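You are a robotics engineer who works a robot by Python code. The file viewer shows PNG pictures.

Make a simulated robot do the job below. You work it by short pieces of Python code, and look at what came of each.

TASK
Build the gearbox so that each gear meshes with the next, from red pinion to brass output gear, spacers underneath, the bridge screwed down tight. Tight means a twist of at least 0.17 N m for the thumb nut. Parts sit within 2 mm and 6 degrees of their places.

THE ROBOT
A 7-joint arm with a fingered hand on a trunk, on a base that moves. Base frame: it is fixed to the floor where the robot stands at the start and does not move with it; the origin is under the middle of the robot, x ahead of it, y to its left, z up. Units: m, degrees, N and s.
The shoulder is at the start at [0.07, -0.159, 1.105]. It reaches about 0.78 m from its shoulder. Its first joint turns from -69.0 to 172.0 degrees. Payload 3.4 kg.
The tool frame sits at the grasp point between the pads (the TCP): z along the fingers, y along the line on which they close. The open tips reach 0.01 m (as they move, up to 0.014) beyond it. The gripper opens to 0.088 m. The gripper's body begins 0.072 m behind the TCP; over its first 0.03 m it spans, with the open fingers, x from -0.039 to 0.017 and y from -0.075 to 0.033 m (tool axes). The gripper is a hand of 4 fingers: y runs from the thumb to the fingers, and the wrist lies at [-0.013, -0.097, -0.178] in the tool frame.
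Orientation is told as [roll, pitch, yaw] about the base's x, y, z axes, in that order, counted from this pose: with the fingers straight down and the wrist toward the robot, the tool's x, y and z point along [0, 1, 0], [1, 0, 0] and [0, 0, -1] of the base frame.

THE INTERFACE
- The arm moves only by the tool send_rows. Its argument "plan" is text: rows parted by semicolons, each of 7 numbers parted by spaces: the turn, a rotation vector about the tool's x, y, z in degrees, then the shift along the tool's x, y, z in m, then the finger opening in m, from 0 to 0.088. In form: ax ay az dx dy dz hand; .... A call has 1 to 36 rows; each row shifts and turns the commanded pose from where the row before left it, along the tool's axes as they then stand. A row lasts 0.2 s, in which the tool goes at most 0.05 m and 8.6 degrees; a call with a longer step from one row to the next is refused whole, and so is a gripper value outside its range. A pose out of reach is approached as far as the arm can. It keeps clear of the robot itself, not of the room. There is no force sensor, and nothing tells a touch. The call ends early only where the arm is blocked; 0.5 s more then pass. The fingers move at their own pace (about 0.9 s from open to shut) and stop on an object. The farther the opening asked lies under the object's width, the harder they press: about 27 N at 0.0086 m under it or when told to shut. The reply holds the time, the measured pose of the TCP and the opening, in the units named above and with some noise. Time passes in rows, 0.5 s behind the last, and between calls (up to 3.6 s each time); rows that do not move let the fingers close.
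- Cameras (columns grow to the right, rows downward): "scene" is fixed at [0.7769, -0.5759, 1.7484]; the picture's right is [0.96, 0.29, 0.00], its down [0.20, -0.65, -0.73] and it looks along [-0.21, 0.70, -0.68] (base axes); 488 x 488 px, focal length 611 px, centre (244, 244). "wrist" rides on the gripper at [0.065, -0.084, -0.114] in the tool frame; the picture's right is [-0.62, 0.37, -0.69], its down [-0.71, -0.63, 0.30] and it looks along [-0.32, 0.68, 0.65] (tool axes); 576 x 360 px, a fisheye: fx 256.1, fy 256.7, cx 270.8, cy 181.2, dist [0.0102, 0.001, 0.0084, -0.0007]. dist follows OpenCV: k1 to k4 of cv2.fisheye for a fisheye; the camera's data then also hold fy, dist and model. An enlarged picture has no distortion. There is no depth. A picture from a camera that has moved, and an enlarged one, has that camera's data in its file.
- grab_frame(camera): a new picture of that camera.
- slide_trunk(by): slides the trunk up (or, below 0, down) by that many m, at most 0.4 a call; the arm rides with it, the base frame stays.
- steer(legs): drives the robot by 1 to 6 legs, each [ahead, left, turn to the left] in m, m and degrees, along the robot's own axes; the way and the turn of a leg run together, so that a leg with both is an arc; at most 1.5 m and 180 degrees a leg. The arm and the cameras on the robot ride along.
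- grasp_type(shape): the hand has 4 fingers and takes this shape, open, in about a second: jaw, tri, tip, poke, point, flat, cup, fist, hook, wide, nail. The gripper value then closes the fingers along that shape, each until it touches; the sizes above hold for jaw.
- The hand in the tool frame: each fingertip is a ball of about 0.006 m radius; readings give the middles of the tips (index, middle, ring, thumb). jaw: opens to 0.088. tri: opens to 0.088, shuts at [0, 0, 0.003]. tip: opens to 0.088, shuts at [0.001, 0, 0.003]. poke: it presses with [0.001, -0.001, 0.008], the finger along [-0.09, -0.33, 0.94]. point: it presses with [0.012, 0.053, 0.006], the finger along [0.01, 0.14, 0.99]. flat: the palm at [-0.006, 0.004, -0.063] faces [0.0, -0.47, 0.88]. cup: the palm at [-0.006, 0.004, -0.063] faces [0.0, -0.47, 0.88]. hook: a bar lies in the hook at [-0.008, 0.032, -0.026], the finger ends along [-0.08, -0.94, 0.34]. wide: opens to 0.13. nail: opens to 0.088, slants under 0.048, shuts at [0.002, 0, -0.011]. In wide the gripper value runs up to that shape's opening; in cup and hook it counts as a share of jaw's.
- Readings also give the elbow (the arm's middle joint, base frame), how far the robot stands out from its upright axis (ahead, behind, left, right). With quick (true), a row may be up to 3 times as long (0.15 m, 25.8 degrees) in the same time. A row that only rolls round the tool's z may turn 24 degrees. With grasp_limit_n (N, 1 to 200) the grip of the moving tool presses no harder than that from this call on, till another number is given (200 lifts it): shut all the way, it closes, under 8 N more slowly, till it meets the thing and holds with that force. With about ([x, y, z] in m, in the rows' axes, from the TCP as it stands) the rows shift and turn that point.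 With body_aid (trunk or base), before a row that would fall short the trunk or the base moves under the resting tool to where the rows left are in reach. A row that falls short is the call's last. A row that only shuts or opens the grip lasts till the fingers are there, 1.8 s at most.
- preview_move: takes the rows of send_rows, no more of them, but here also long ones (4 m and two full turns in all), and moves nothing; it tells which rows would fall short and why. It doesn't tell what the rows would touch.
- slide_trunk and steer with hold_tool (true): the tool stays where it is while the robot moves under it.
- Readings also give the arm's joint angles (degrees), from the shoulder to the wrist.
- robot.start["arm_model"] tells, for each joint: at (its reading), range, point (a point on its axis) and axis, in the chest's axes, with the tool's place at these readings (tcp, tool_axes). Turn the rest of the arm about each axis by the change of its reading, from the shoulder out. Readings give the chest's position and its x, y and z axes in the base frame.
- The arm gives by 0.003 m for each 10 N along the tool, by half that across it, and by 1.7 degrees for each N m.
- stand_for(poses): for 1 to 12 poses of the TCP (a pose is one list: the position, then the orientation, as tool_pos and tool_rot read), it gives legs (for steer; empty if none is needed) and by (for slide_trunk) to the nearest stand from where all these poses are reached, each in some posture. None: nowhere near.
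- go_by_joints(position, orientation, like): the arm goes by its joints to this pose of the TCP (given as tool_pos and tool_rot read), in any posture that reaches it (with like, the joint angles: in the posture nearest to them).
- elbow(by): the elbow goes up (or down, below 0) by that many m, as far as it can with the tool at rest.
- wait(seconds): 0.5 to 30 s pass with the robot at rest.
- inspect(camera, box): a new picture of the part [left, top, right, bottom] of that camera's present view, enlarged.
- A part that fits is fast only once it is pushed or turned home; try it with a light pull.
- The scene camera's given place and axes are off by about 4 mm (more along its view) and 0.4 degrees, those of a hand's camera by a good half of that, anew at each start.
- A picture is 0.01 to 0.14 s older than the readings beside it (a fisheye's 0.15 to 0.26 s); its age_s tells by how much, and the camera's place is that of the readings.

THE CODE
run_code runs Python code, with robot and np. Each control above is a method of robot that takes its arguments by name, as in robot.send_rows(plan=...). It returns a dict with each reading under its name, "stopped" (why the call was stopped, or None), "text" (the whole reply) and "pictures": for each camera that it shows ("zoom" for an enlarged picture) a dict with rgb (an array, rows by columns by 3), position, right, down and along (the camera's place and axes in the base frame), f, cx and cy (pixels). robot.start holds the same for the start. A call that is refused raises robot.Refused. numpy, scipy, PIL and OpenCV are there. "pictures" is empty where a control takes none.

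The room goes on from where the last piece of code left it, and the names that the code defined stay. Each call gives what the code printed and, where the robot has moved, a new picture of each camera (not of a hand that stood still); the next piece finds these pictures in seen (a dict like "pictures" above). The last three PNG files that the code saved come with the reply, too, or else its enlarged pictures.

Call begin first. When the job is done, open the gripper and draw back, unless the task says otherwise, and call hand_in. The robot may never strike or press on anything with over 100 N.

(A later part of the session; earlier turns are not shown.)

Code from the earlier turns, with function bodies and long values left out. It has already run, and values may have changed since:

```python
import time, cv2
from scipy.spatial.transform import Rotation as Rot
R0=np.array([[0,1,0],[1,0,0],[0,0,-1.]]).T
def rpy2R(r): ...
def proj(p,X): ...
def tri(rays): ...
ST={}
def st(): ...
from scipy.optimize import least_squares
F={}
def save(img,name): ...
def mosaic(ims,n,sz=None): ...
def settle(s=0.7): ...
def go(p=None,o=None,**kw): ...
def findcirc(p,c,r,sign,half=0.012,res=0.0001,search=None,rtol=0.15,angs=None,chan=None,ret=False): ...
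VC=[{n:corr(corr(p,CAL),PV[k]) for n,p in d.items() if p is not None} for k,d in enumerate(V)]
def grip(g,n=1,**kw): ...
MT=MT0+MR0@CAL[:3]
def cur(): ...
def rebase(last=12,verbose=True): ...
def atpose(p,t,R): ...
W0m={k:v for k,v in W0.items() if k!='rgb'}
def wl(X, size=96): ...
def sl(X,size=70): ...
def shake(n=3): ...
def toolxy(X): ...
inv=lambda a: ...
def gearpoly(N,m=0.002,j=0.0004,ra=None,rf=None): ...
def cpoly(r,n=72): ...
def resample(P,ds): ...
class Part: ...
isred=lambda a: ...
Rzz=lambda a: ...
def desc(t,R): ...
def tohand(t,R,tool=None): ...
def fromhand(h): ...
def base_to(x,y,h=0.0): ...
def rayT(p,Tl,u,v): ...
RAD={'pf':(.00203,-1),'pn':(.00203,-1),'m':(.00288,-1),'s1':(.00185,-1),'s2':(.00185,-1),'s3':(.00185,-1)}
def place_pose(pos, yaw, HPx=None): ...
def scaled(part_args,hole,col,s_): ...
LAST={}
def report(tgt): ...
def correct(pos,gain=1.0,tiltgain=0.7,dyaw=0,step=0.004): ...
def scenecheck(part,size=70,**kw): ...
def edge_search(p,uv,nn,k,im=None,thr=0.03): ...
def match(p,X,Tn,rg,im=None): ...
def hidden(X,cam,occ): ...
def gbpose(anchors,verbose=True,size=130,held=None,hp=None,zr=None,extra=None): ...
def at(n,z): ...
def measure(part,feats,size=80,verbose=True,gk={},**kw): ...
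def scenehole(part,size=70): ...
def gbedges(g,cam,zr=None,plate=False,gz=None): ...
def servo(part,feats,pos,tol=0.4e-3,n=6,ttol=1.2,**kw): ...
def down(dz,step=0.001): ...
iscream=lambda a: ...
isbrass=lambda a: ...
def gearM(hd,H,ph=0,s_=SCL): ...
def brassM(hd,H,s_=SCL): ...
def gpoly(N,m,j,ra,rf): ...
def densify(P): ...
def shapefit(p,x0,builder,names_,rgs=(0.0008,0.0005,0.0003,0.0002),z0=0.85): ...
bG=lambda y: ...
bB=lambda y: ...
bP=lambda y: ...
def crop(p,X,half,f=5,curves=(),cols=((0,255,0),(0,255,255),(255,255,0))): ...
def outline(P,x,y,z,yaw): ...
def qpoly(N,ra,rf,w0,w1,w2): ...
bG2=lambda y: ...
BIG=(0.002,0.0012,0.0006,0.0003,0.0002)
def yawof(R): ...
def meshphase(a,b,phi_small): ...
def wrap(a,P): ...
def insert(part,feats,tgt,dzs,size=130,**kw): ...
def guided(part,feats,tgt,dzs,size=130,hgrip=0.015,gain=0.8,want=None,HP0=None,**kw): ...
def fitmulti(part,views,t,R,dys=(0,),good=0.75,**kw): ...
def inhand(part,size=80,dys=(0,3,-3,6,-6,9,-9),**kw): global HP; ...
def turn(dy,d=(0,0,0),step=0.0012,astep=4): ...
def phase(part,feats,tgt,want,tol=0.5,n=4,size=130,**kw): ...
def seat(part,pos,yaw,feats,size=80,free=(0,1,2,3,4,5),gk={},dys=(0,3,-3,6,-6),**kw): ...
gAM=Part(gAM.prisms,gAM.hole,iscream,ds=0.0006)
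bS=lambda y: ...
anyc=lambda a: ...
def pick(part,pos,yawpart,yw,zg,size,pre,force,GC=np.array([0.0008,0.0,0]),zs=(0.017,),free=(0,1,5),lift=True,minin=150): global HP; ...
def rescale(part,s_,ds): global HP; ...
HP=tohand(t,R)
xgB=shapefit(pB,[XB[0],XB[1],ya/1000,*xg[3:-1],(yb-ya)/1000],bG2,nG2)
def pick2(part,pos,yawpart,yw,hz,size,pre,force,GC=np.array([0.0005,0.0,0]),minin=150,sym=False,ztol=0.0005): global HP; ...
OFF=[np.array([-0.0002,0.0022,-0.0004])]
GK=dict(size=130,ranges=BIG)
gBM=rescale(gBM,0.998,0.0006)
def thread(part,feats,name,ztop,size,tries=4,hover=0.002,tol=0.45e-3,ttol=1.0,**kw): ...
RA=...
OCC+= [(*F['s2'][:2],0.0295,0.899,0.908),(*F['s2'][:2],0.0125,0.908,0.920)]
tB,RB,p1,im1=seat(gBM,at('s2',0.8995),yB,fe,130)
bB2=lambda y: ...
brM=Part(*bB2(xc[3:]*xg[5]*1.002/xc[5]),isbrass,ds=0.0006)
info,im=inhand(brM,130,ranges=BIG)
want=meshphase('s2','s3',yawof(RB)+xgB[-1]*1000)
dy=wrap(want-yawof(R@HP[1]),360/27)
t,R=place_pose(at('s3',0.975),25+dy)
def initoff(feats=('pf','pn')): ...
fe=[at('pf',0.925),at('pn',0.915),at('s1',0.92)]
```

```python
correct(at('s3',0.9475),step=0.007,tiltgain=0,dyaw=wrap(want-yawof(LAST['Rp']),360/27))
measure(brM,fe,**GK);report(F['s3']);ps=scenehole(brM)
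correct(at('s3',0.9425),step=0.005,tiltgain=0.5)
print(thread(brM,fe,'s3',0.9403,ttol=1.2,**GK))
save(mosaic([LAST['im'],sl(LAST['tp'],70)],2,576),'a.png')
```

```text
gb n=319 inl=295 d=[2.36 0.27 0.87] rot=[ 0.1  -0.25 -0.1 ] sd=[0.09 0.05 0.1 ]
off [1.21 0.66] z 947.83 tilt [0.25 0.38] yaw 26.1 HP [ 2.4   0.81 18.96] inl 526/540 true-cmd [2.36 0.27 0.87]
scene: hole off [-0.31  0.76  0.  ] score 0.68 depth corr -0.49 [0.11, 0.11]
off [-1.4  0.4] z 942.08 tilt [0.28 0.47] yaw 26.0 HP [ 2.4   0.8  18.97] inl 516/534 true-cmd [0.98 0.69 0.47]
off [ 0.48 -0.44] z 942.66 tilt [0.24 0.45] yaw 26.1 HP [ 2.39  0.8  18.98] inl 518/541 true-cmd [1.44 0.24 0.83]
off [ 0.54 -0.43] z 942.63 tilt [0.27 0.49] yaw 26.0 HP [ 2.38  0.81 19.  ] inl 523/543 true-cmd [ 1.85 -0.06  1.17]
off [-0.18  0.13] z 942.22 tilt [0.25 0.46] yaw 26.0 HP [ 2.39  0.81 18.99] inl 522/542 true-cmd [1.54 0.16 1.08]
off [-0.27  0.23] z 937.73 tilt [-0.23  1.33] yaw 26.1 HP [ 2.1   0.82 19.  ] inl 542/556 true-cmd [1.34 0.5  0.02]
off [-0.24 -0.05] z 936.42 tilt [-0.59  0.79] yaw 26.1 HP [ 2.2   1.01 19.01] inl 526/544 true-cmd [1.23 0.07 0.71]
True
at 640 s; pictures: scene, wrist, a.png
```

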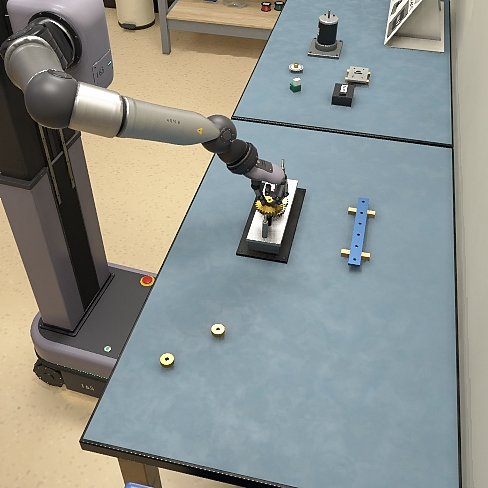

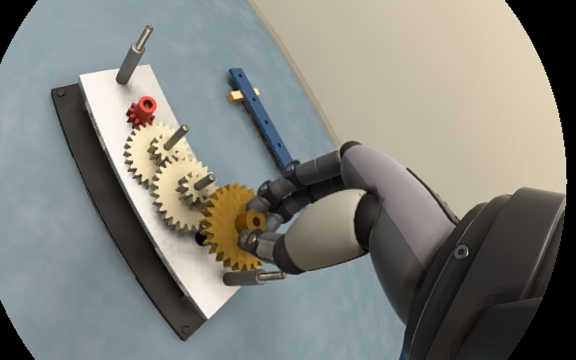

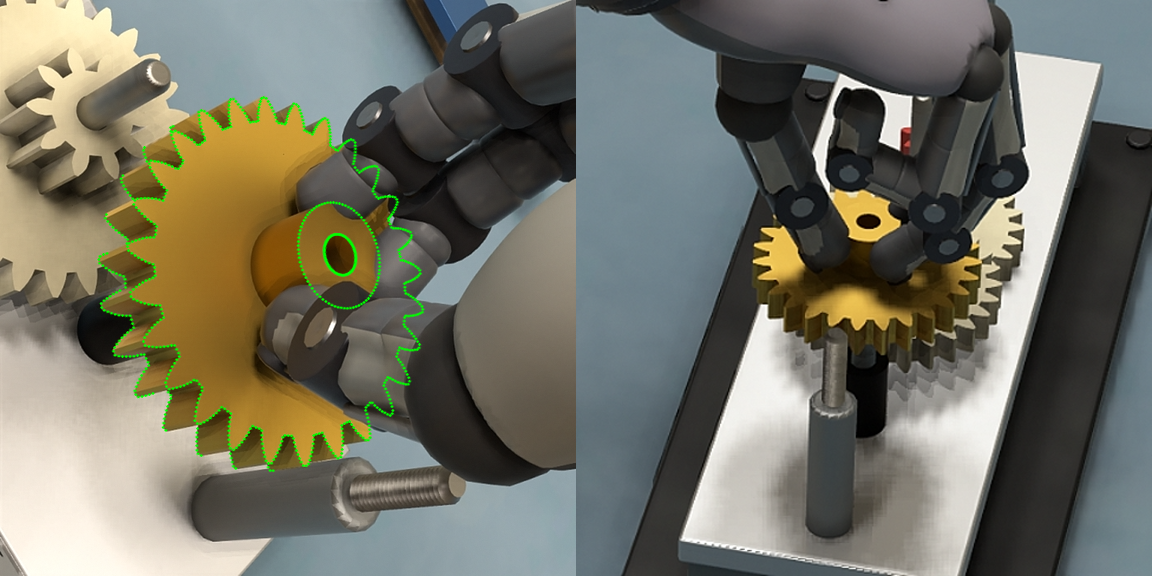

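```python
ok=insert(brM,fe,F['s3'],(0.003,0.004,0.004),**GK)
if ok:
    down(LAST['tp'][2]-0.9215);measure(brM,fe,verbose=False,**GK);report(F['s3'])
    p=atpose(wl(at('s2',0.91),110),*LAST['T']);tB,RB,info,ims=fitmulti(gBM,[p],at('s2',0.8996),RB,(0,),free=(0,1,2,5),ranges=BIG[1:]);print(desc(tB,RB),info)
    want=meshphase('s2','s3',yawof(RB)+xgB[-1]*1000)
    if phase(brM,fe,F['s3'],want,tol=0.55,n=6):
        insert(brM,fe,F['s3'],(0.0025,0.002),**GK)
print(wrap(yawof(LAST['Rp'])-want,360/27))
save(mosaic([LAST['im'],sl(LAST['tp'],70)],2,576),'a.png')
```

```text
off [-0.28 -0.1 ] z 933.87 tilt [ 0.95 -0.71] yaw 30.2 HP [ 2.61  0.86 18.93] inl 533/557 true-cmd [ 1.47 -0.3   1.1 ]
off [-0.01  0.01] z 928.80 tilt [-0.44  1.11] yaw 25.1 HP [ 2.37  0.99 19.56] inl 535/555 true-cmd [ 1.52 -0.01  0.65]
off [-0.14 -0.14] z 925.01 tilt [-0.2  1.5] yaw 26.8 HP [ 2.    0.77 19.32] inl 534/550 true-cmd [1.48 0.28 0.63]
off [-0.1 -0.1] z 921.06 tilt [0.02 0.98] yaw 26.9 HP [ 2.27  0.66 19.3 ] inl 518/541 true-cmd [1.73 0.11 0.18]
t=[549.26 412.18 899.98] tilt=[-0.07  0.08] yaw=25.9 {'n': 603, 'inl': 566, 'med': 0.02005956025983402}
phase err 1.94
off [ 0.03 -0.05] z 921.42 tilt [0.28 0.6 ] yaw 25.3 HP [ 2.47  0.62 19.55] inl 516/546 true-cmd [ 1.99 -0.05  0.78]
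phase err 0.36
off [-0.32  0.01] z 918.98 tilt [0.34 0.67] yaw 25.3 HP [ 2.29  0.7  19.43] inl 510/533 true-cmd [1.5  0.16 0.71]
off [-0.25  0.01] z 917.47 tilt [0.33 0.67] yaw 25.4 HP [ 2.32  0.7  19.48] inl 490/512 true-cmd [1.56 0.13 1.26]
0.44027770304659963
at 650 s; pictures: scene, wrist, a.png
```

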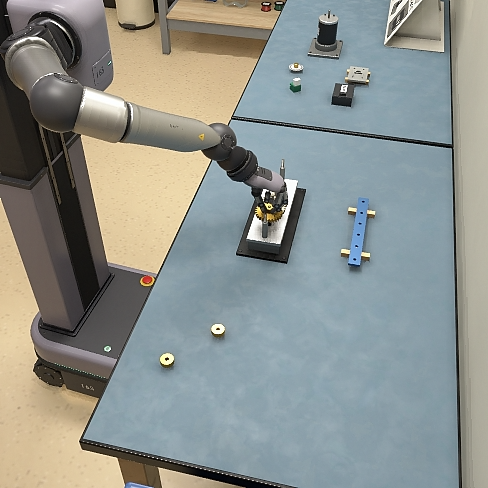

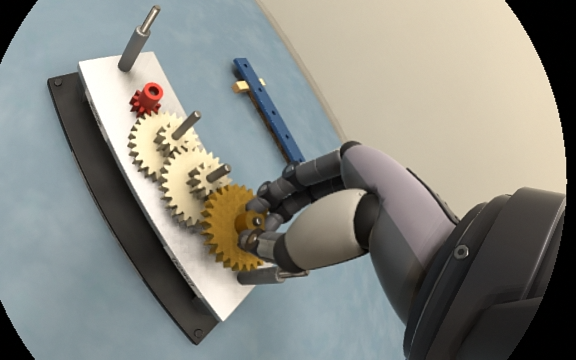

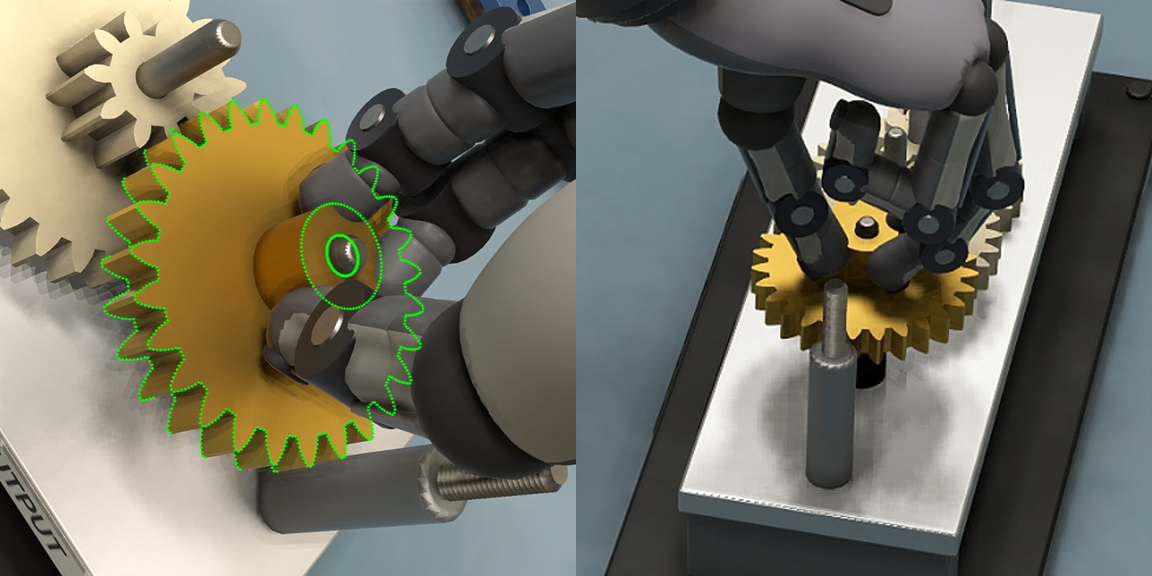

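```python
ok=insert(brM,fe,F['s3'],(0.0035,0.0035),**GK)
yC=yawof(LAST['Rp'])
assert LAST['tp'][2]<0.9118
grip(0.032,3);down(-0.012,0.003);down(-0.055,0.008)
OCC+= [(*F['s3'][:2],0.0295,0.910,0.9185),(*F['s3'][:2],0.0085,0.918,0.930)]
tC,RC,p1,im1=seat(brM,at('s3',0.910),yC,fe,130)
tB,RB,p2,im2=seat(gBM,at('s2',0.8995),yawof(RB),fe,130)
ps=sl(at('s2',0.91),70)
save(mosaic([p1,ps],2,700),'a.png')
```

```text
off [-0.34  0.02] z 913.34 tilt [0.42 0.79] yaw 25.3 HP [ 2.32  0.73 19.58] inl 501/523 true-cmd [1.47 0.15 0.73]
off [-0.14  0.17] z 910.27 tilt [0.21 0.27] yaw 25.7 HP [ 2.35  0.68 19.28] inl 481/505 true-cmd [1.72 0.26 0.86]
seat [-0.07  0.11  0.25] t=[551.57 375.27 910.25] tilt=[0.04 0.03] yaw=25.8 {'n': 680, 'inl': 599, 'med': 0.02953175471826943} gb n=382 inl=351 d=[2.26 0.19 0.96] rot=[ 0.14 -0.21  0.13] sd=[0.12 0.07 0.11]
seat [-0.09  0.    0.43] t=[549.29 412.28 899.93] tilt=[-0.17 -0.02] yaw=25.8 {'n': 672, 'inl': 579, 'med': 0.024282548698966948} gb n=366 inl=335 d=[2.2  0.22 0.9 ] rot=[ 0.13 -0.26  0.14] sd=[0.13 0.08 0.12]
at 659 s; pictures: scene, wrist, a.png
```

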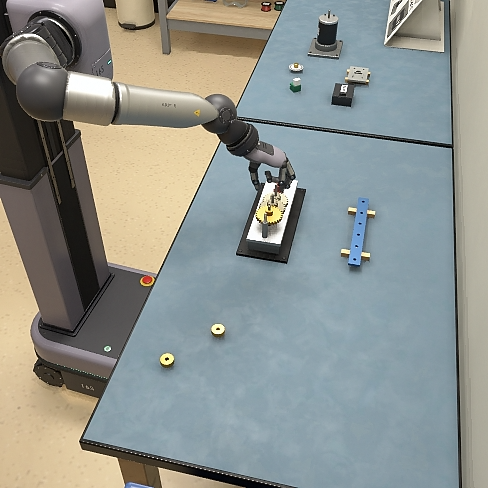

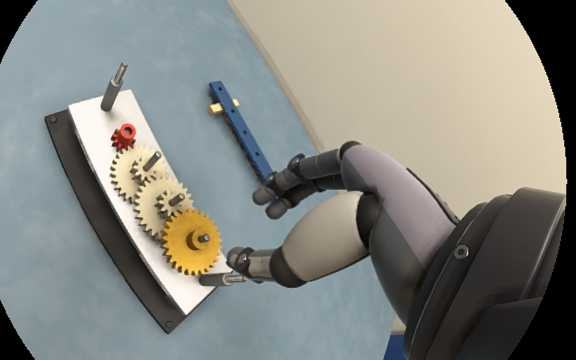

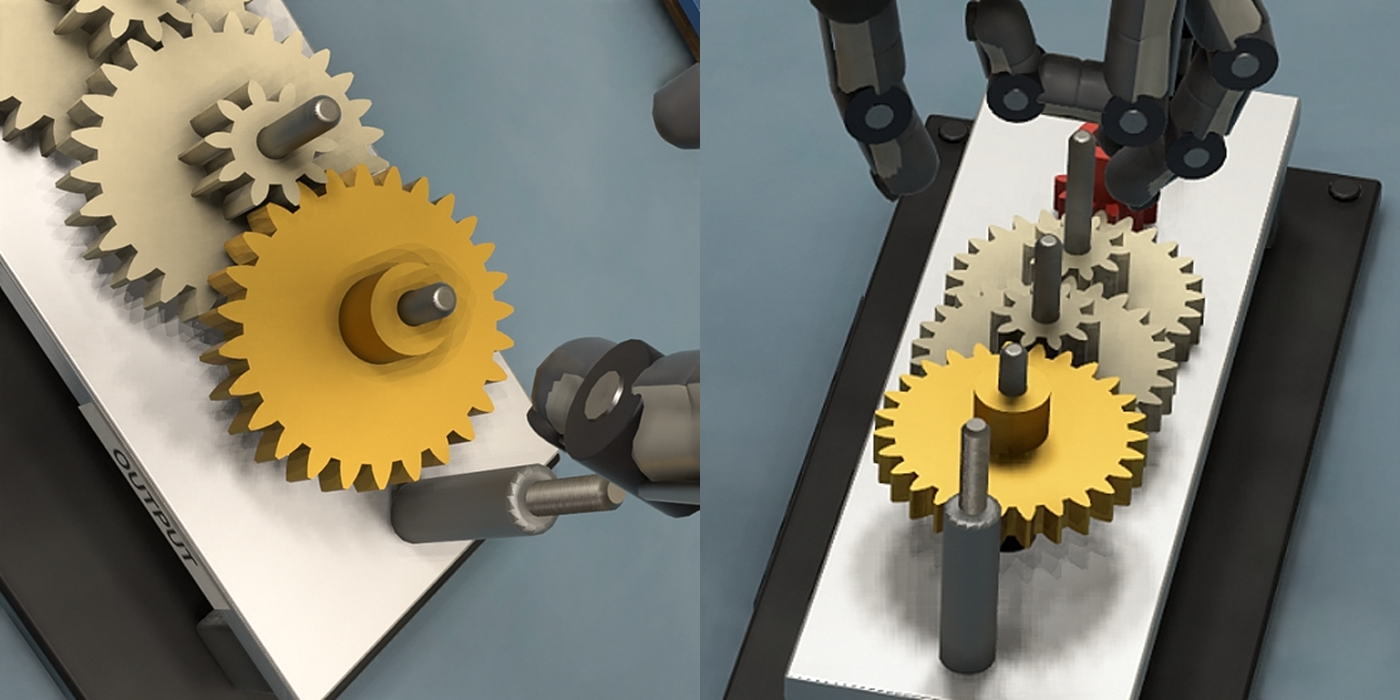

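```python
def brpts(g,camL,ds=0.001):
    # g: half length, half width, thickness, hole r, 3 hole places; frame: x across, y along, z=0 at the top face
    hl,hw,th,r=g[:4];X=[];Tn=[];ny=int(0.21/ds);s_=np.linspace(-.99,.99,ny);u=np.linspace(-.92,.92,24)
    for sg in(-1,1):
        for z in([0,-th] if sg*camL[0]>hw+0.01 else [0]): X.append(np.c_[sg*hw+0*s_,s_*hl,z+0*s_]);Tn.append(np.tile([0,1.,0],(ny,1)))
        for z in([0,-th] if sg*camL[1]>hl+0.01 else [0]): X.append(np.c_[u*hw,sg*hl+0*u,z+0*u]);Tn.append(np.tile([1.,0,0],(24,1)))
        for y in g[4:7]:
            a=np.arange(48)*2*np.pi/48;X.append(np.c_[r*np.cos(a),sg*y+r*np.sin(a),0*a]);Tn.append(np.c_[-np.sin(a),np.cos(a),0*a])
    return np.vstack(X),np.vstack(Tn)
bc=(F['b0']+F['b5'])/2;ba=np.degrees(np.arctan2(F['b5'][0]-F['b0'][0],F['b0'][1]-F['b5'][1]));print(bc,ba,np.linalg.norm(F['b0']-F['b5']),np.linalg.norm(F['pf'][:2]-F['pn'][:2]))
bviews=[(k,p) for k,d in enumerate(VC) for n,p in d.items() if n[0]=='b' and k in(1,3,4,10,11,12)]
for k,p in bviews: p['lg']=cv2.GaussianBlur(np.log(p['rgb'].astype(np.float32)+25),(0,0),1.0)
x=np.r_[bc,np.radians(ba),0.1085,0.010,0.005,0.0033,0.0186,0.0558,0.0965]
for rg in (0.0025,0.0015,0.0007,0.0003):
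    R=Rzz(np.degrees(x[3]));D=[];cl=[]
    for k,p in bviews:
        cl.append(R.T@(p['position']-x[:3]));X,Tn=brpts(x[4:],cl[-1]);D.append(match(p,X@R.T+x[:3],Tn@R.T,rg,p['lg']))
    def f(y):
        R=Rzz(np.degrees(y[3]))
        return np.concatenate([np.sum((proj(p,brpts(y[4:],c_)[0][ok]@R.T+y[:3])-e_[ok])*nn[ok],1)*mpp[ok]/max(rg/4,8e-5) for (k,p),c_,(e_,nn,ok,mpp) in zip(bviews,cl,D)])
    s_=least_squares(f,x,loss='soft_l1',x_scale=1e-3,max_nfev=10);x=s_.x;print((x*1000).round(2),len(s_.fun),np.median(np.abs(s_.fun)))
BG=x[4:].copy();BC=x[:3].copy();BA=np.degrees(x[3])
p=VC[4]['b5'];R=Rzz(BA);X,Tn=brpts(BG,R.T@(p['position']-BC));im=p['rgb'].copy()
for u in proj(p,X@R.T+BC)-0.5:
    if abs(u).max()<2000: cv2.circle(im,(int(round(u[0]*8)),int(round(u[1]*8))),8,(0,255,0),-1,cv2.LINE_AA,3)
save(im,'a.png')
t,R=cur();go([t[0],t[1],1.02],R=R,step=0.02);go([0.62,0.44,1.02],[0,0,BA],step=0.025)
base_to(0.11,0.56);shake(3);rebase();grip(0.04,1)
go([BC[0],BC[1],0.98],[0,0,BA],step=0.02);go([BC[0],BC[1],0.90],[0,0,BA],step=0.012);settle();rebase(9);st()
```

```text
[0.7385 0.4426 0.8667] 3.428634501428176 0.1928740879171048 0.19301260012647514
[738.57 442.51 866.65  59.88 110.83  12.06   0.26   3.35  18.59  55.78  96.45] 7116 0.07458965266269268
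[738.53 442.52 866.7   60.17 110.48  12.06   0.03   3.35  18.59  55.77  96.44] 7766 0.07592209369967877
[738.53 442.52 866.7   60.17 110.47  12.06   0.02   3.36  18.59  55.76  96.43] 7771 0.15621247362615473
[738.54 442.52 866.68  60.16 110.48  12.06   0.02   3.36  18.59  55.76  96.43] 7262 0.29489965537611695
base [0.1065, 0.5565, -1.0] [0.7316, 0.4558, 1.021] [0.3, -0.2, 3.3]
rebase 7 [-1.33  1.04 -0.2 ] [-0.04  0.03  0.04] sd [0.65 0.77 0.73] [0.1  0.13 0.09]
rebase 9 [ 0.1  -0.13 -0.14] [-0.07  0.03  0.01] sd [0.67 0.93 0.71] [0.16 0.13 0.08]
{'time': 673.1, 'tool_pos': [0.738, 0.4434, 0.8995], 'tool_rot': [-0.3, 0.2, 3.5], 'finger_gap': 0.0381, 'joint angles': [101.3, 27.0, 48.8, 77.2, -109.4, -33.8, 64.9], 'elbow': [0.4305, 0.286, 1.2285], 'robot x, y, heading': [0.1065, 0.5565, -1.0], 'chest position': [0.1064, 0.556, 1.1918]}
at 673 s; pictures: scene, wrist, a.png
```

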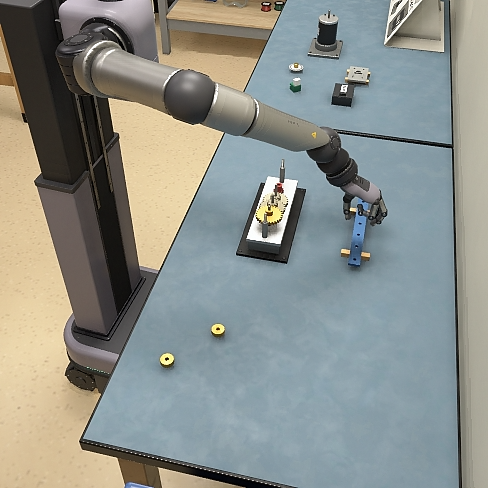

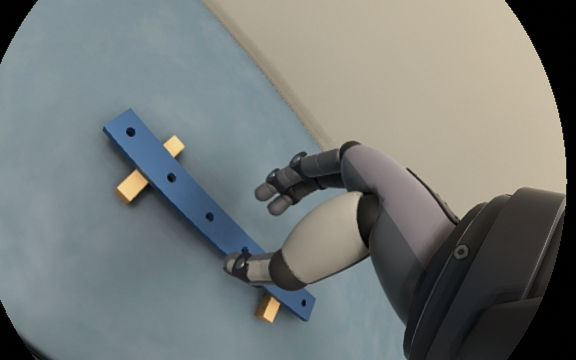

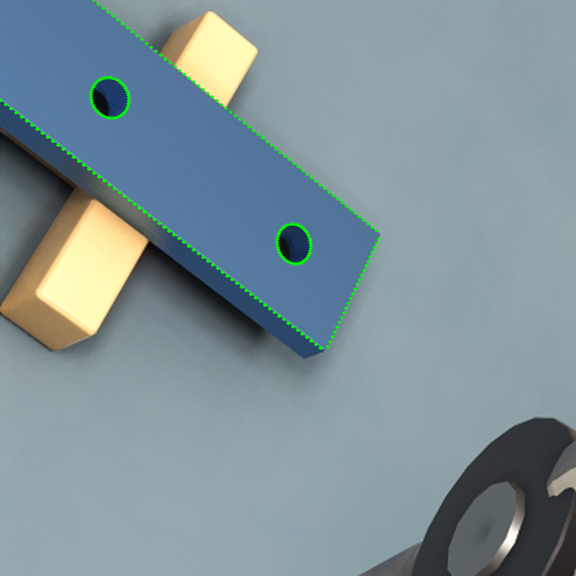

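```python
p=VC[4]['b5'];R=Rzz(BA)
for th in(0.005,0.0055,0.006,0.0065,0.007):
    Xl=np.c_[np.full(30,-BG[1]),np.linspace(-0.108,-0.078,30),np.full(30,-th)];X=Xl@R.T+BC;e_,nn,ok,mpp=match(p,X,np.tile(R[:,1],(30,1)),0.0004,p['lg'])
    print(th,ok.sum(),np.median(np.sum((e_-proj(p,X))*nn,1)[ok]*mpp[ok])*1000 if ok.any() else None)
BG[2]=0.006
handpoly3=np.array([[238,205],[250,180],[290,150],[345,136],[440,185],[576,175],[576,360],[400,360],[345,272],[292,294],[220,275],[220,245]],np.float32)
def fitbridge(views,t,R,ranges=(0.003,0.0015,0.0007,0.0003),wc=None,free=range(6),hp=handpoly3):
    t0,Rs=np.array(t,float),R.copy();x=np.zeros(6);free=list(free);pr=np.r_[0.003,0.003,0.003,np.radians([3,5,5])]
    pose=lambda x:(t0+Rs@x[:3],Rs@Rot.from_rotvec(x[3:]).as_matrix())
    lg=[cv2.GaussianBlur(np.log(p['rgb'].astype(np.float32)+25),(0,0),1.0) for p in views]
    bl=[cv2.dilate(((p['rgb'][...,2].astype(float)>1.45*p['rgb'][...,0])&(p['rgb'][...,2]>25)).astype(np.uint8),np.ones((7,7),np.uint8)) for p in views]
    for rg in ranges:
        tt,RR=pose(x);D=[]
        for p,l,b in zip(views,lg,bl):
            Xl,Tn=brpts(BG,RR.T@(p['position']-tt));X=Xl@RR.T+tt;e_,nn,ok,mpp=match(p,X,Tn@RR.T,rg,l)
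            i=np.clip(e_.astype(int),0,b.shape[0]-1);ok&=b[i[:,1],i[:,0]]>0
            if wc is not None and p['position'][2]<1.5: ok&=np.array([cv2.pointPolygonTest(hp,(float(a),float(b_)),False)<0 for a,b_ in proj(wc,X)])
            D.append((Xl[ok],e_[ok],nn[ok],mpp[ok]))
        def f(y):
            xx=x.copy();xx[free]=y;tt,RR=pose(xx)
            return np.r_[np.concatenate([np.sum((proj(p,Xl@RR.T+tt)-e_)*nn,1)*mpp/max(rg/4,8e-5) for p,(Xl,e_,nn,mpp) in zip(views,D) if len(Xl)]),y/pr[free]]
        s_=least_squares(f,x[free],loss='soft_l1' if rg>0.001 else 'cauchy',x_scale=pr[free]);x[free]=s_.x
    tt,RR=pose(x);ims=[]
    for p in views:
        im=np.ascontiguousarray(p['rgb']).copy()
        for u in proj(p,brpts(BG,RR.T@(p['position']-tt))[0]@RR.T+tt)-0.5:
            if abs(u).max()<2000: cv2.circle(im,(int(round(u[0]*8)),int(round(u[1]*8))),6,(0,255,0),-1,cv2.LINE_AA,3)
        ims.append(im)
    return tt,RR,dict(n=len(s_.fun),inl=int(np.sum(np.abs(s_.fun)<1.5)),per=[len(d[0]) for d in D]),ims
def brviews(t,R): return [wl(t+R[:,1]*0.075,140),wl(t-R[:,1]*0.092,70)]
t,R,info,ims=fitbridge(brviews(BC,Rzz(BA)),BC,Rzz(BA),wc=atpose(W0m,*cur()));print(desc(t,R),info,toolxy(t)*1000)
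save(mosaic(ims,2),'a.png')
```

```text
0.005 4 -0.411126518028107
0.0055 22 -0.18468371472900125
0.006 24 0.09000197252940766
0.0065 6 0.3487099431981627
0.007 0 None
t=[738.82 441.69 867.05] tilt=[ 0.06 -0.18] yaw=3.4 {'n': 567, 'inl': 559, 'per': [396, 165]} [-0.6675  0.1551 32.8068]
at 673 s; pictures: a.png
```

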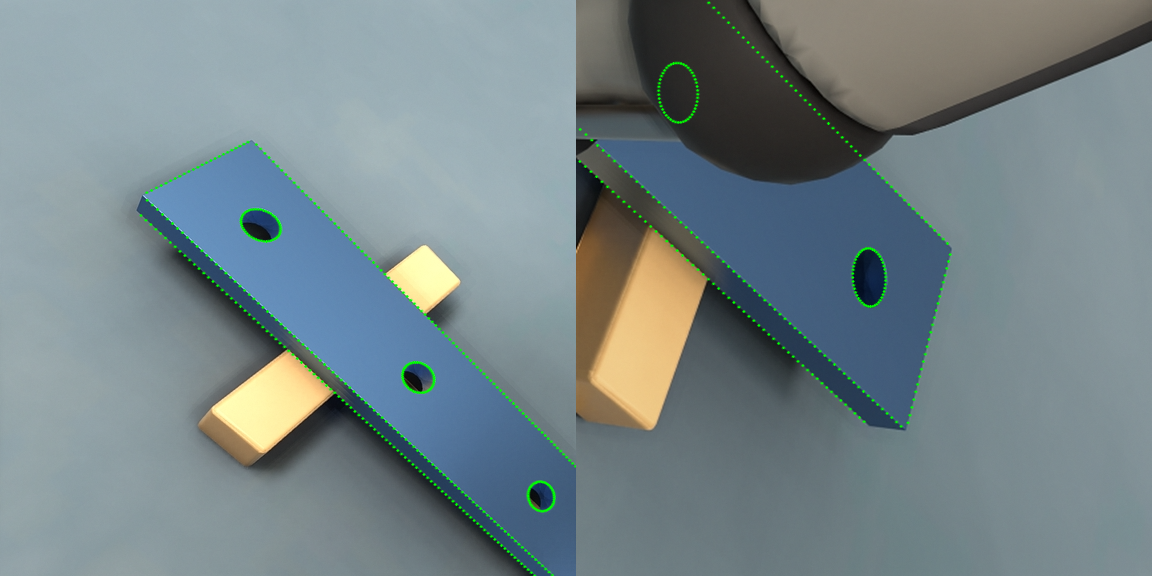

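```python
Rb=rpy2R([0,0,BA]);pos=t.copy();GCb=np.array([0.0002,0,0.0])
for dz in (0.015,0.002,0,0,0):
    go(pos-Rb@GCb+[0,0,dz],R=Rb,step=0.006);settle(0.5)
    t,R,info,ims=fitbridge(brviews(pos,Rzz(BA)),pos,Rzz(BA),wc=atpose(W0m,*cur()));e=toolxy(t)-GCb-[0,0,dz];print(desc(t,R),info,e*1000)
    assert info['inl']>200 and np.linalg.norm(e)<0.004
    if dz==0 and np.abs(e).max()<0.0006: break
    pos=pos+(t-pos)*(0.7 if dz==0 else 1)
HP=tohand(t,R)
def brhand(ranges=(0.005,0.003,0.0015,0.0007,0.0003),pr=True):
    global HP
    t,R=fromhand(HP);t,R,info,ims=fitbridge(brviews(t,R),t,R,ranges=ranges,wc=atpose(W0m,*cur()));HP=tohand(t,R);LAST['bim']=ims;LAST['info']=info
    e=np.degrees(Rot.from_matrix(R0@HP[1]).as_rotvec())
    if pr: print('HP',(HP[0]*1000).round(2),'rot',e.round(2),info['inl'],info['n'],info['per'],ST['finger_gap'],np.array(ST['fingertips'])[[0,1,3]].ravel()*1000)
brhand();grip(0.03,2,grasp_limit_n=10);grip(0.0,4,grasp_limit_n=10);settle(0.5);brhand()
save(mosaic(LAST['bim']+[sl(t,90)],3,500),'a.png')
```

```text
t=[738.67 441.07 865.78] tilt=[ 0.11 -0.27] yaw=3.4 {'n': 519, 'inl': 515, 'per': [356, 157]} [-0.611  -0.1805  1.2624]
t=[738.27 441.99 867.2 ] tilt=[ 0.09 -0.3 ] yaw=3.5 {'n': 494, 'inl': 494, 'per': [334, 154]} [ 0.9424 -0.3531 -1.4131]
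t=[738.49 442.03 866.62] tilt=[ 0.1  -0.29] yaw=3.4 {'n': 500, 'inl': 498, 'per': [325, 169]} [0.0227 0.2217 0.5788]
HP [0.22 0.21 0.56] rot [ 0.28  0.06 -0.02] 501 505 [340, 159] 0.0381 [  6.6  26.4   3.7  -7.5  25.8   4.1  -0.3 -27.1   2.4]
HP [ 0.33 -0.49  0.31] rot [ 0.28  0.38 -0.52] 488 492 [331, 155] 0.0211 [  7.6  15.6   3.2  -7.   15.8   2.9   0.3 -16.1   0.8]
at 680 s; pictures: scene, wrist, a.png
```

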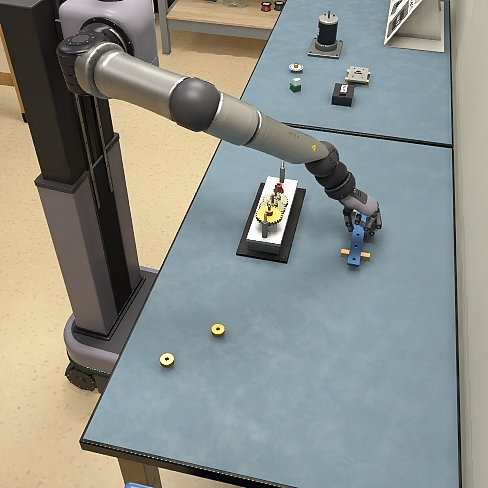

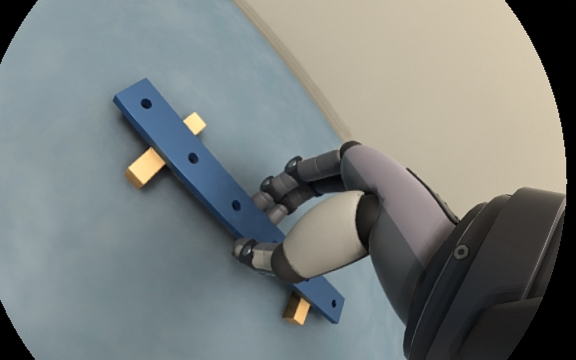

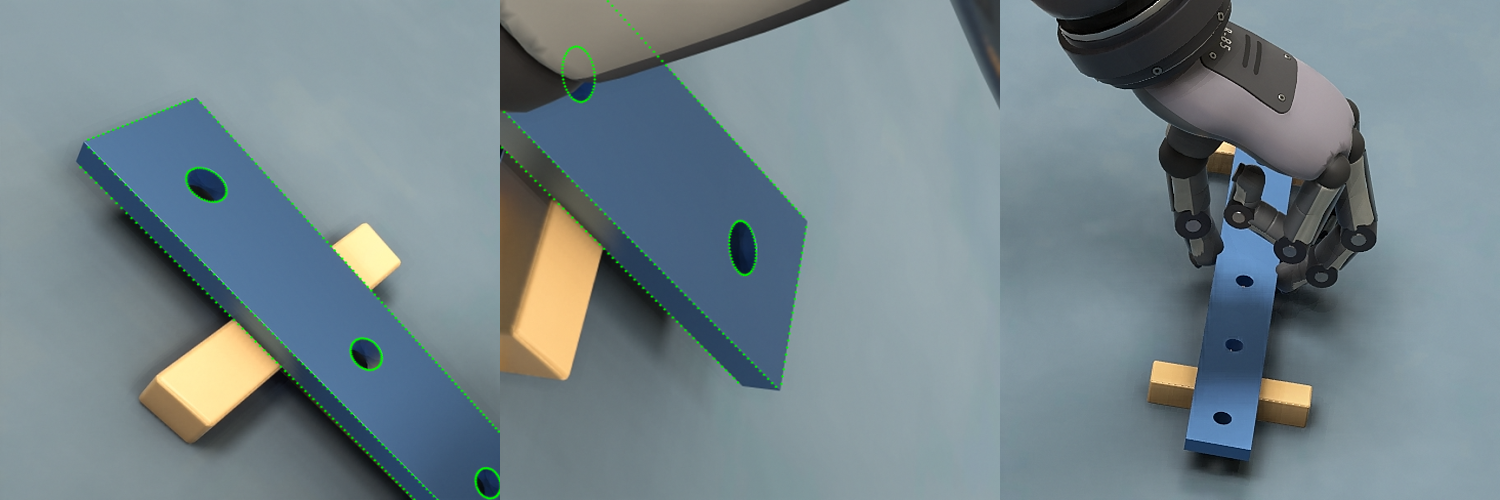

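```python
grip(0.034,3);down(0.001);settle(0.5);brhand()
if HP[0][2]>-0.0001: down(0.0007);settle(0.5);brhand()
grip(0.0,4,grasp_limit_n=10);settle(0.5);brhand()
down(-0.006,0.002);settle(0.5);brhand()
for i in range(5):
    down(-0.004*(-1)**i,0.002);settle(1.0);brhand()
save(mosaic(LAST['bim']+[sl(fromhand(HP)[0],90)],3,500),'a.png')
```

```text
HP [-0.26 -0.75 -0.76] rot [ 0.26  0.04 -0.32] 502 510 [338, 166] 0.0334 [  7.4  23.1   3.2  -6.   23.1   2.9  -0.2 -23.    2. ]
HP [-0.62 -0.99 -0.87] rot [ 0.27  0.17 -1.31] 494 501 [325, 170] 0.0212 [  6.9  15.    3.2  -8.4  14.7   3.2   0.3 -17.3   2. ]
HP [-0.94 -1.17 -0.51] rot [ 0.86 -0.07  0.1 ] 487 489 [311, 172] 0.0196 [  6.9  15.    3.2  -7.1  15.1   3.7  -1.4 -17.8   2.1]
HP [-0.98 -1.15 -0.49] rot [ 1.12 -0.07  0.13] 513 514 [326, 182] 0.0196 [  6.9  15.    3.2  -7.1  15.1   3.7  -1.4 -17.8   2.1]
HP [-0.46 -1.05 -0.37] rot [-1.23  0.35 -1.23] 495 500 [328, 166] 0.0191 [  6.9  15.    3.2  -7.1  15.1   3.7  -0.2 -16.8   2. ]
HP [-0.7  -1.04 -0.5 ] rot [-0.37  0.19  1.  ] 512 514 [329, 179] 0.0195 [  8.   14.3   3.   -7.1  15.1   3.7  -0.8 -17.3   1.3]
HP [-0.45 -1.05 -0.49] rot [-0.27  0.1   0.16] 504 506 [327, 173] 0.0194 [  8.   14.3   3.   -7.1  15.1   3.7  -0.7 -17.5   2.1]
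HP [-0.47 -1.05 -0.48] rot [-0.25  0.14  0.18] 498 501 [324, 171] 0.0194 [  8.   14.3   3.   -7.1  15.1   3.7  -0.7 -17.5   2.1]
at 696 s; pictures: scene, wrist, a.png
```

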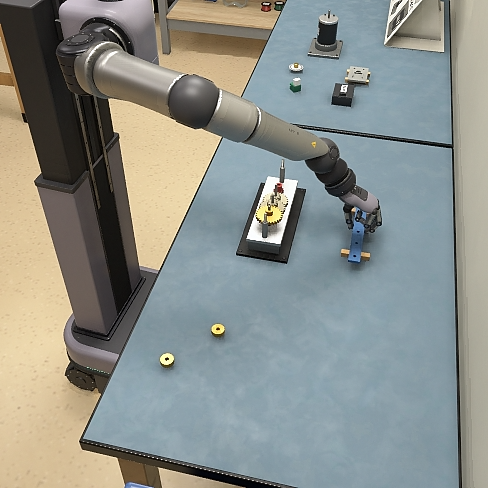

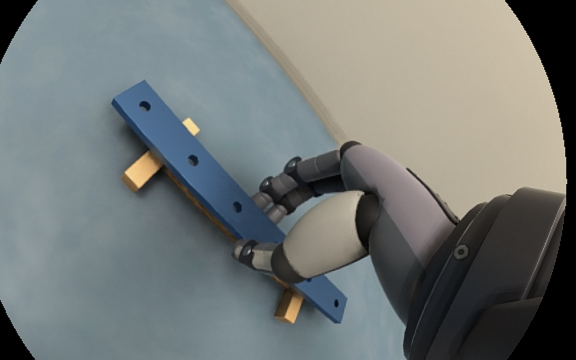

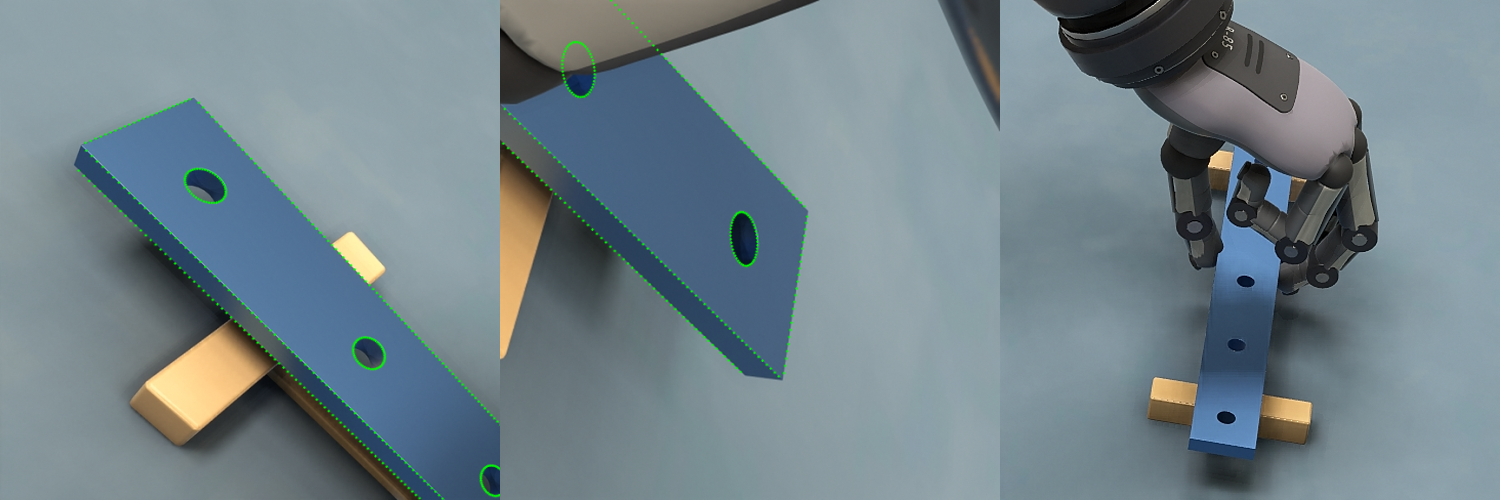

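```python
down(0.008,0.002)
grip(0.019,3,grasp_limit_n=200);settle(0.5);brhand()
for i in range(8):
    down(-0.003*(-1)**i,0.0015);settle(1.0);brhand(ranges=(0.004,0.0015,0.0006,0.0003))
save(mosaic(LAST['bim'],2,400),'a.png')
```

```text
HP [ 0.32 -1.38 -0.15] rot [ 0.72 -0.47 -2.65] 509 509 [335, 168] 0.0212 [  7.8  15.3   2.8  -8.5  15.2   3.4   1.1 -18.4   2.3]
HP [ 0.06 -1.21  0.34] rot [ 1.03 -0.13 -1.99] 503 503 [318, 179] 0.0191 [  7.8  15.3   2.8  -6.8  15.5   3.5   1.4 -17.4   2.6]
HP [ 0.   -1.4   0.48] rot [-0.13  0.34 -3.17] 508 509 [326, 177] 0.0207 [  7.8  15.3   2.8  -6.7  14.9   3.4   1.1 -18.4   2.8]
HP [ 0.09 -1.42  0.5 ] rot [-0.92 -0.47 -3.47] 490 490 [318, 166] 0.0205 [  7.1  15.8   2.7  -6.8  15.2   3.8   0.9 -17.1   2.5]
HP [-0.25 -1.47  0.82] rot [ 0.29  0.52 -3.66] 507 507 [329, 172] 0.0203 [  7.1  15.8   2.7  -8.2  14.9   3.5   0.9 -17.6   3. ]
HP [ 0.04 -1.27  0.8 ] rot [-1.61  0.33 -3.07] 498 500 [325, 169] 0.0198 [  6.9  15.9   3.5  -7.   14.9   3.8   0.9 -17.6   3. ]
HP [ 0.01 -1.63  0.88] rot [ 0.24 -0.4  -2.45] 515 523 [340, 177] 0.0203 [  6.9  15.9   3.5  -7.5  14.4   3.8   0.8 -17.7   2.5]
HP [-0.19 -1.12  0.84] rot [-0.65  1.03 -3.27] 501 501 [324, 171] 0.0196 [  7.9  15.7   3.1  -6.9  15.2   3.    0.8 -17.2   2. ]
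HP [-0.09 -1.54  1.53] rot [ 0.29  0.1  -2.21] 510 513 [336, 171] 0.0188 [  7.4  15.9   3.2  -7.3  15.    3.9   1.1 -17.9   3.3]
at 715 s; pictures: scene, wrist, a.png
```

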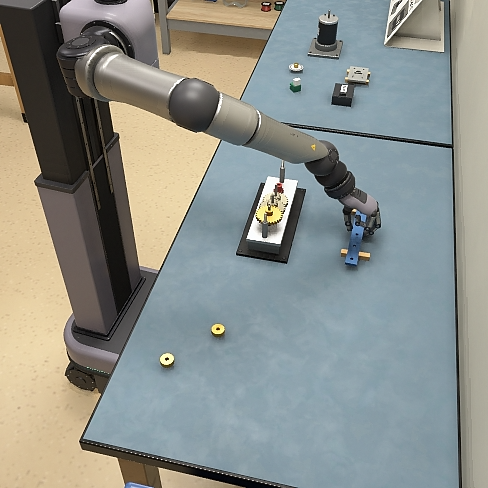

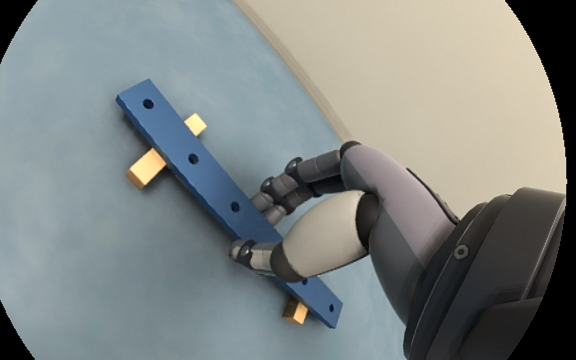

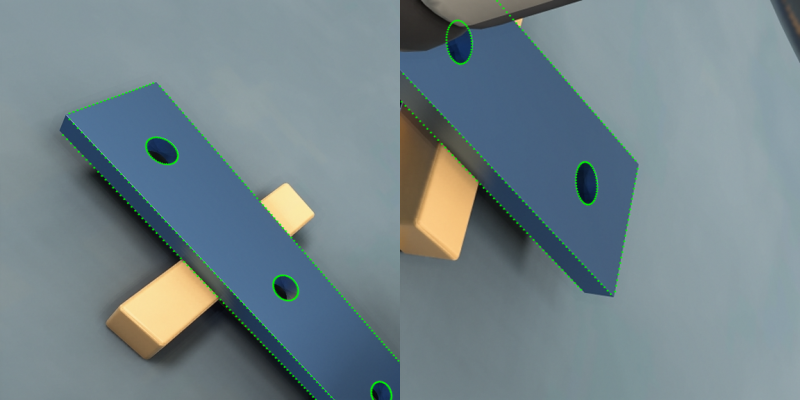

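```python
t,R=fromhand(HP);print(desc(t,R))
tt,RR=cur();go(tt+[0,0,0.8665-t[2]],R=Rzz(BA-yawof(R))@RR,step=0.001,astep=1.5);settle(0.5)
grip(0.034,3,grasp_limit_n=5);settle(0.5);brhand()
for i in range(4):
    t,R=fromhand(HP);Rb=rpy2R([0,0,yawof(R)]);GCb=np.array([0.0002,0,-0.0009]);e=HP[0]-GCb
    if i and np.abs(e).max()<0.0006: break
    go(cur()[0]+(t-Rb@GCb-cur()[0])*0.8,R=Rb,step=0.003);HP=tohand(t,R);settle(0.5);brhand()
grip(0.0,5,grasp_limit_n=5);settle(0.5);brhand()
down(-0.005,0.002);settle(0.5);brhand()
for i in range(6):
    down(-0.003*(-1)**i,0.0015);settle(1.0);brhand(ranges=(0.004,0.0015,0.0006,0.0003))
save(mosaic(LAST['bim'],2,400),'a.png')
```

```text
t=[736.74 441.61 866.67] tilt=[ 0.11 -0.28] yaw=1.2
HP [-0.17 -1.63  1.31] rot [ 0.05  0.32 -3.69] 512 518 [342, 170] 0.0325 [  8.3  22.8   3.8  -6.5  23.3   3.6  -0.2 -23.9   3.3]
HP [ 0.4  -0.93 -0.74] rot [-0.06  0.24 -0.12] 487 491 [327, 158] 0.0325 [  8.3  22.8   3.8  -6.5  23.3   3.6  -0.2 -23.9   3.3]
HP [-0.12  0.05 -1.38] rot [-0.06  0.23 -0.16] 476 480 [318, 156] 0.0325 [  8.3  22.8   3.8  -6.5  23.3   3.6  -0.2 -23.9   3.3]
HP [-0.12 -1.59 -1.45] rot [-0.08  0.23 -0.24] 498 499 [325, 168] 0.0169 [  6.5  14.6   3.6  -7.4  15.3   4.   -0.3 -18.6   3.6]
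HP [-0.05 -1.62 -1.3 ] rot [-1.58  0.11  0.1 ] 508 510 [329, 175] 0.0169 [  6.5  14.6   3.6  -7.4  15.3   4.   -0.3 -18.6   3.6]
HP [-0.06 -1.61 -1.3 ] rot [-1.59  0.1   0.1 ] 505 507 [330, 171] 0.0169 [  6.5  14.6   3.6  -7.4  15.3   4.   -0.3 -18.6   3.6]
HP [ 0.27 -1.54 -1.16] rot [-0.65  0.37 -1.57] 512 515 [335, 174] 0.0167 [  7.8  15.2   3.6  -8.3  14.5   3.9   1.5 -18.2   2.7]
HP [ 0.03 -1.49 -1.16] rot [-0.46  0.48 -0.78] 495 496 [314, 176] 0.0167 [  7.8  15.2   3.6  -8.3  14.5   3.9  -0.2 -18.5   3.3]
HP [-0.18 -1.41 -1.11] rot [-0.02  0.74 -0.09] 499 499 [321, 172] 0.0168 [  7.8  15.2   3.6  -8.3  14.5   3.9   0.4 -17.6   2.9]
HP [-0.16 -1.41 -1.12] rot [-0.05  0.7  -0.13] 498 500 [321, 173] 0.0168 [  7.8  15.2   3.6  -8.3  14.5   3.9   0.4 -17.6   2.9]
HP [-0.16 -1.42 -1.13] rot [-0.05  0.69 -0.12] 485 487 [318, 163] 0.0168 [  7.8  15.2   3.6  -8.3  14.5   3.9   0.4 -17.6   2.9]
at 736 s; pictures: scene, wrist, a.png
```

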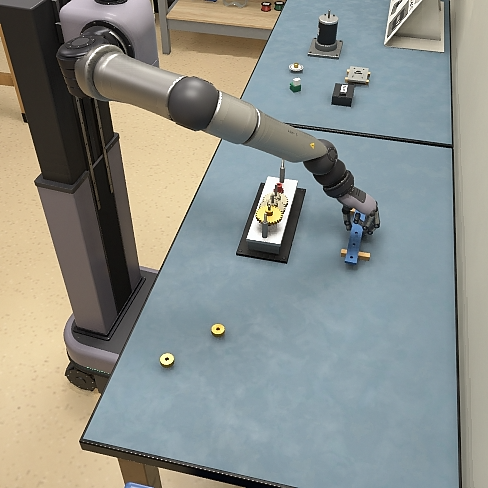

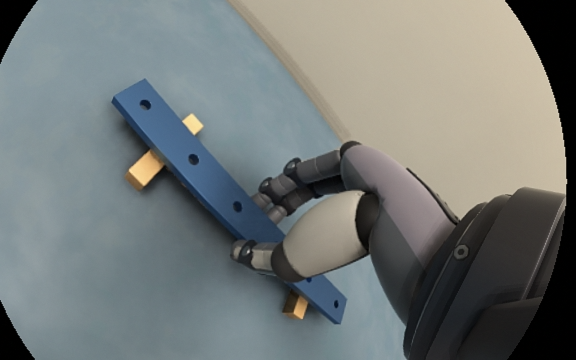

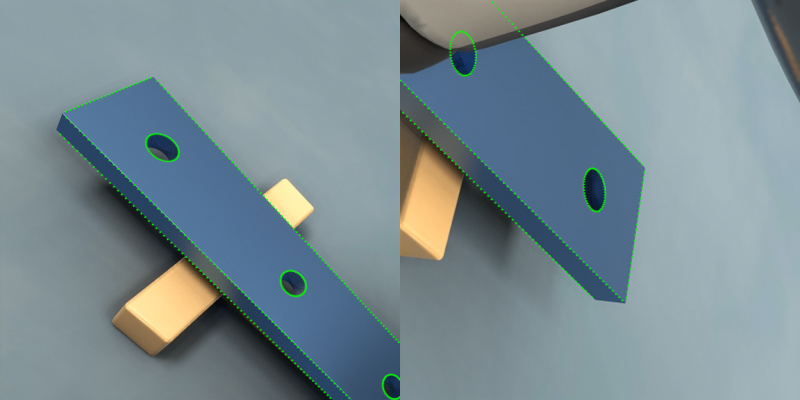

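```python
t,R=cur();go(t+[0,0,0.03],R=R,step=0.008);go([t[0],t[1],1.0],R=R,step=0.015);go([0.66,0.435,1.0],R=R,step=0.015)
base_to(0.01,0.56);shake(2);rebase();settle(0.5);brhand()
GCEN=(F['pf']+F['pn'])/2;GA=np.degrees(np.arctan2(F['pn'][0]-F['pf'][0],F['pf'][1]-F['pn'][1]));RG=Rzz(GA);print(GCEN,GA)
def brpose_cmd(ztop,Rt=None):
    Rt=RG if Rt is None else Rt;R=Rt@HP[1].T;return np.array([GCEN[0],GCEN[1],ztop])-R@HP[0],R
t,R=brpose_cmd(0.99);go(t,R=R,step=0.01);settle(0.5)
fe=[at('pf',0.91),at('pn',0.91),at('s2',0.92)]
def brmeasure(ranges=(0.004,0.0015,0.0006,0.0003),st_=0.3):
    global OCC
    if st_: settle(0.5)
    brhand(ranges=ranges,pr=False);t,R=fromhand(HP);t=t+OFF[0];keep=list(OCC)
    OCC=keep+[(*(t+R[:,1]*s_)[:2],0.0135,(t+R[:,1]*s_)[2]-0.0065,(t+R[:,1]*s_)[2]) for s_ in np.arange(-0.1,0.101,0.008)]
    try: Tt,ims=gbpose(fe,verbose=False,size=110,hp=handpoly3)
    finally: OCC=keep
    tp,Rp=Tt[0]+Tt[1]@HP[0],Tt[1]@HP[1];LAST.update(T=Tt,ims=ims,tp=tp,Rp=Rp)
    ends=[tp+Rp@[0,sg*BG[6],-0.006] for sg in(1,-1)];LAST['eo']=[RG.T@(e-F[n]) for e,n in zip(ends,('pf','pn'))];LAST['ez']=[e[2] for e in ends]
    print('far',(LAST['eo'][0][:2]*1000).round(2),'%.2f'%(ends[0][2]*1000),'near',(LAST['eo'][1][:2]*1000).round(2),'%.2f'%(ends[1][2]*1000),'rot',np.degrees(Rot.from_matrix(RG.T@Rp).as_rotvec()).round(2),'HP',(HP[0]*1000).round(1),np.degrees(Rot.from_matrix(R0@HP[1]).as_rotvec()).round(1),LAST['info']['inl'],LAST['gb'])
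OFF=[np.zeros(3)]
p=wl(at('s1',0.9),110);tq,Rq,info,ims=fitmulti(gAM,[p],at('s1',0.8892),RA,(0,),free=(0,1,2,5),ranges=(0.003,)+BIG);print(desc(tq,Rq),info);OFF[0]=at('s1',0.8892)-tq;print(OFF)
brmeasure()
save(mosaic(LAST['ims']+[sl(GCEN,110)],2,576),'a.png')
```

```text
base [0.013, 0.559, -0.7] [0.5644, 0.4389, 1.0002] [0.2, 0.0, 2.0]
rebase 5 [-0.44 -0.34 -0.04] [-0.06  0.06 -0.02] sd [0.41 0.57 0.42] [0.05 0.05 0.07]
HP [-0.29 -1.52 -0.99] rot [-0.28  1.46  0.67] 537 539 [340, 193] 0.0167 [  6.5  15.2   4.1  -6.8  14.7   4.5  -0.6 -18.    3.1]
[0.5483 0.4308 0.9536] 3.5009201909432104
t=[547.37 449.93 890.  ] tilt=[-0.05  0.05] yaw=38.9 {'n': 680, 'inl': 583, 'med': 0.02792398845836219}
[array([-0.0002, -0.0005, -0.0008])]
far [-0.04 -0.04] 982.85 near [-0.39  0.11] 983.57 rot [-0.22  0.01 -0.11] HP [-0.3 -1.5 -1. ] [-0.2  1.5  0.6] 531 gb n=265 inl=253 d=[-0.21  0.05 -0.78] rot=[-0.25 -0.03 -0.07] sd=[0.12 0.08 0.1 ]
at 749 s; pictures: scene, wrist, a.png
```

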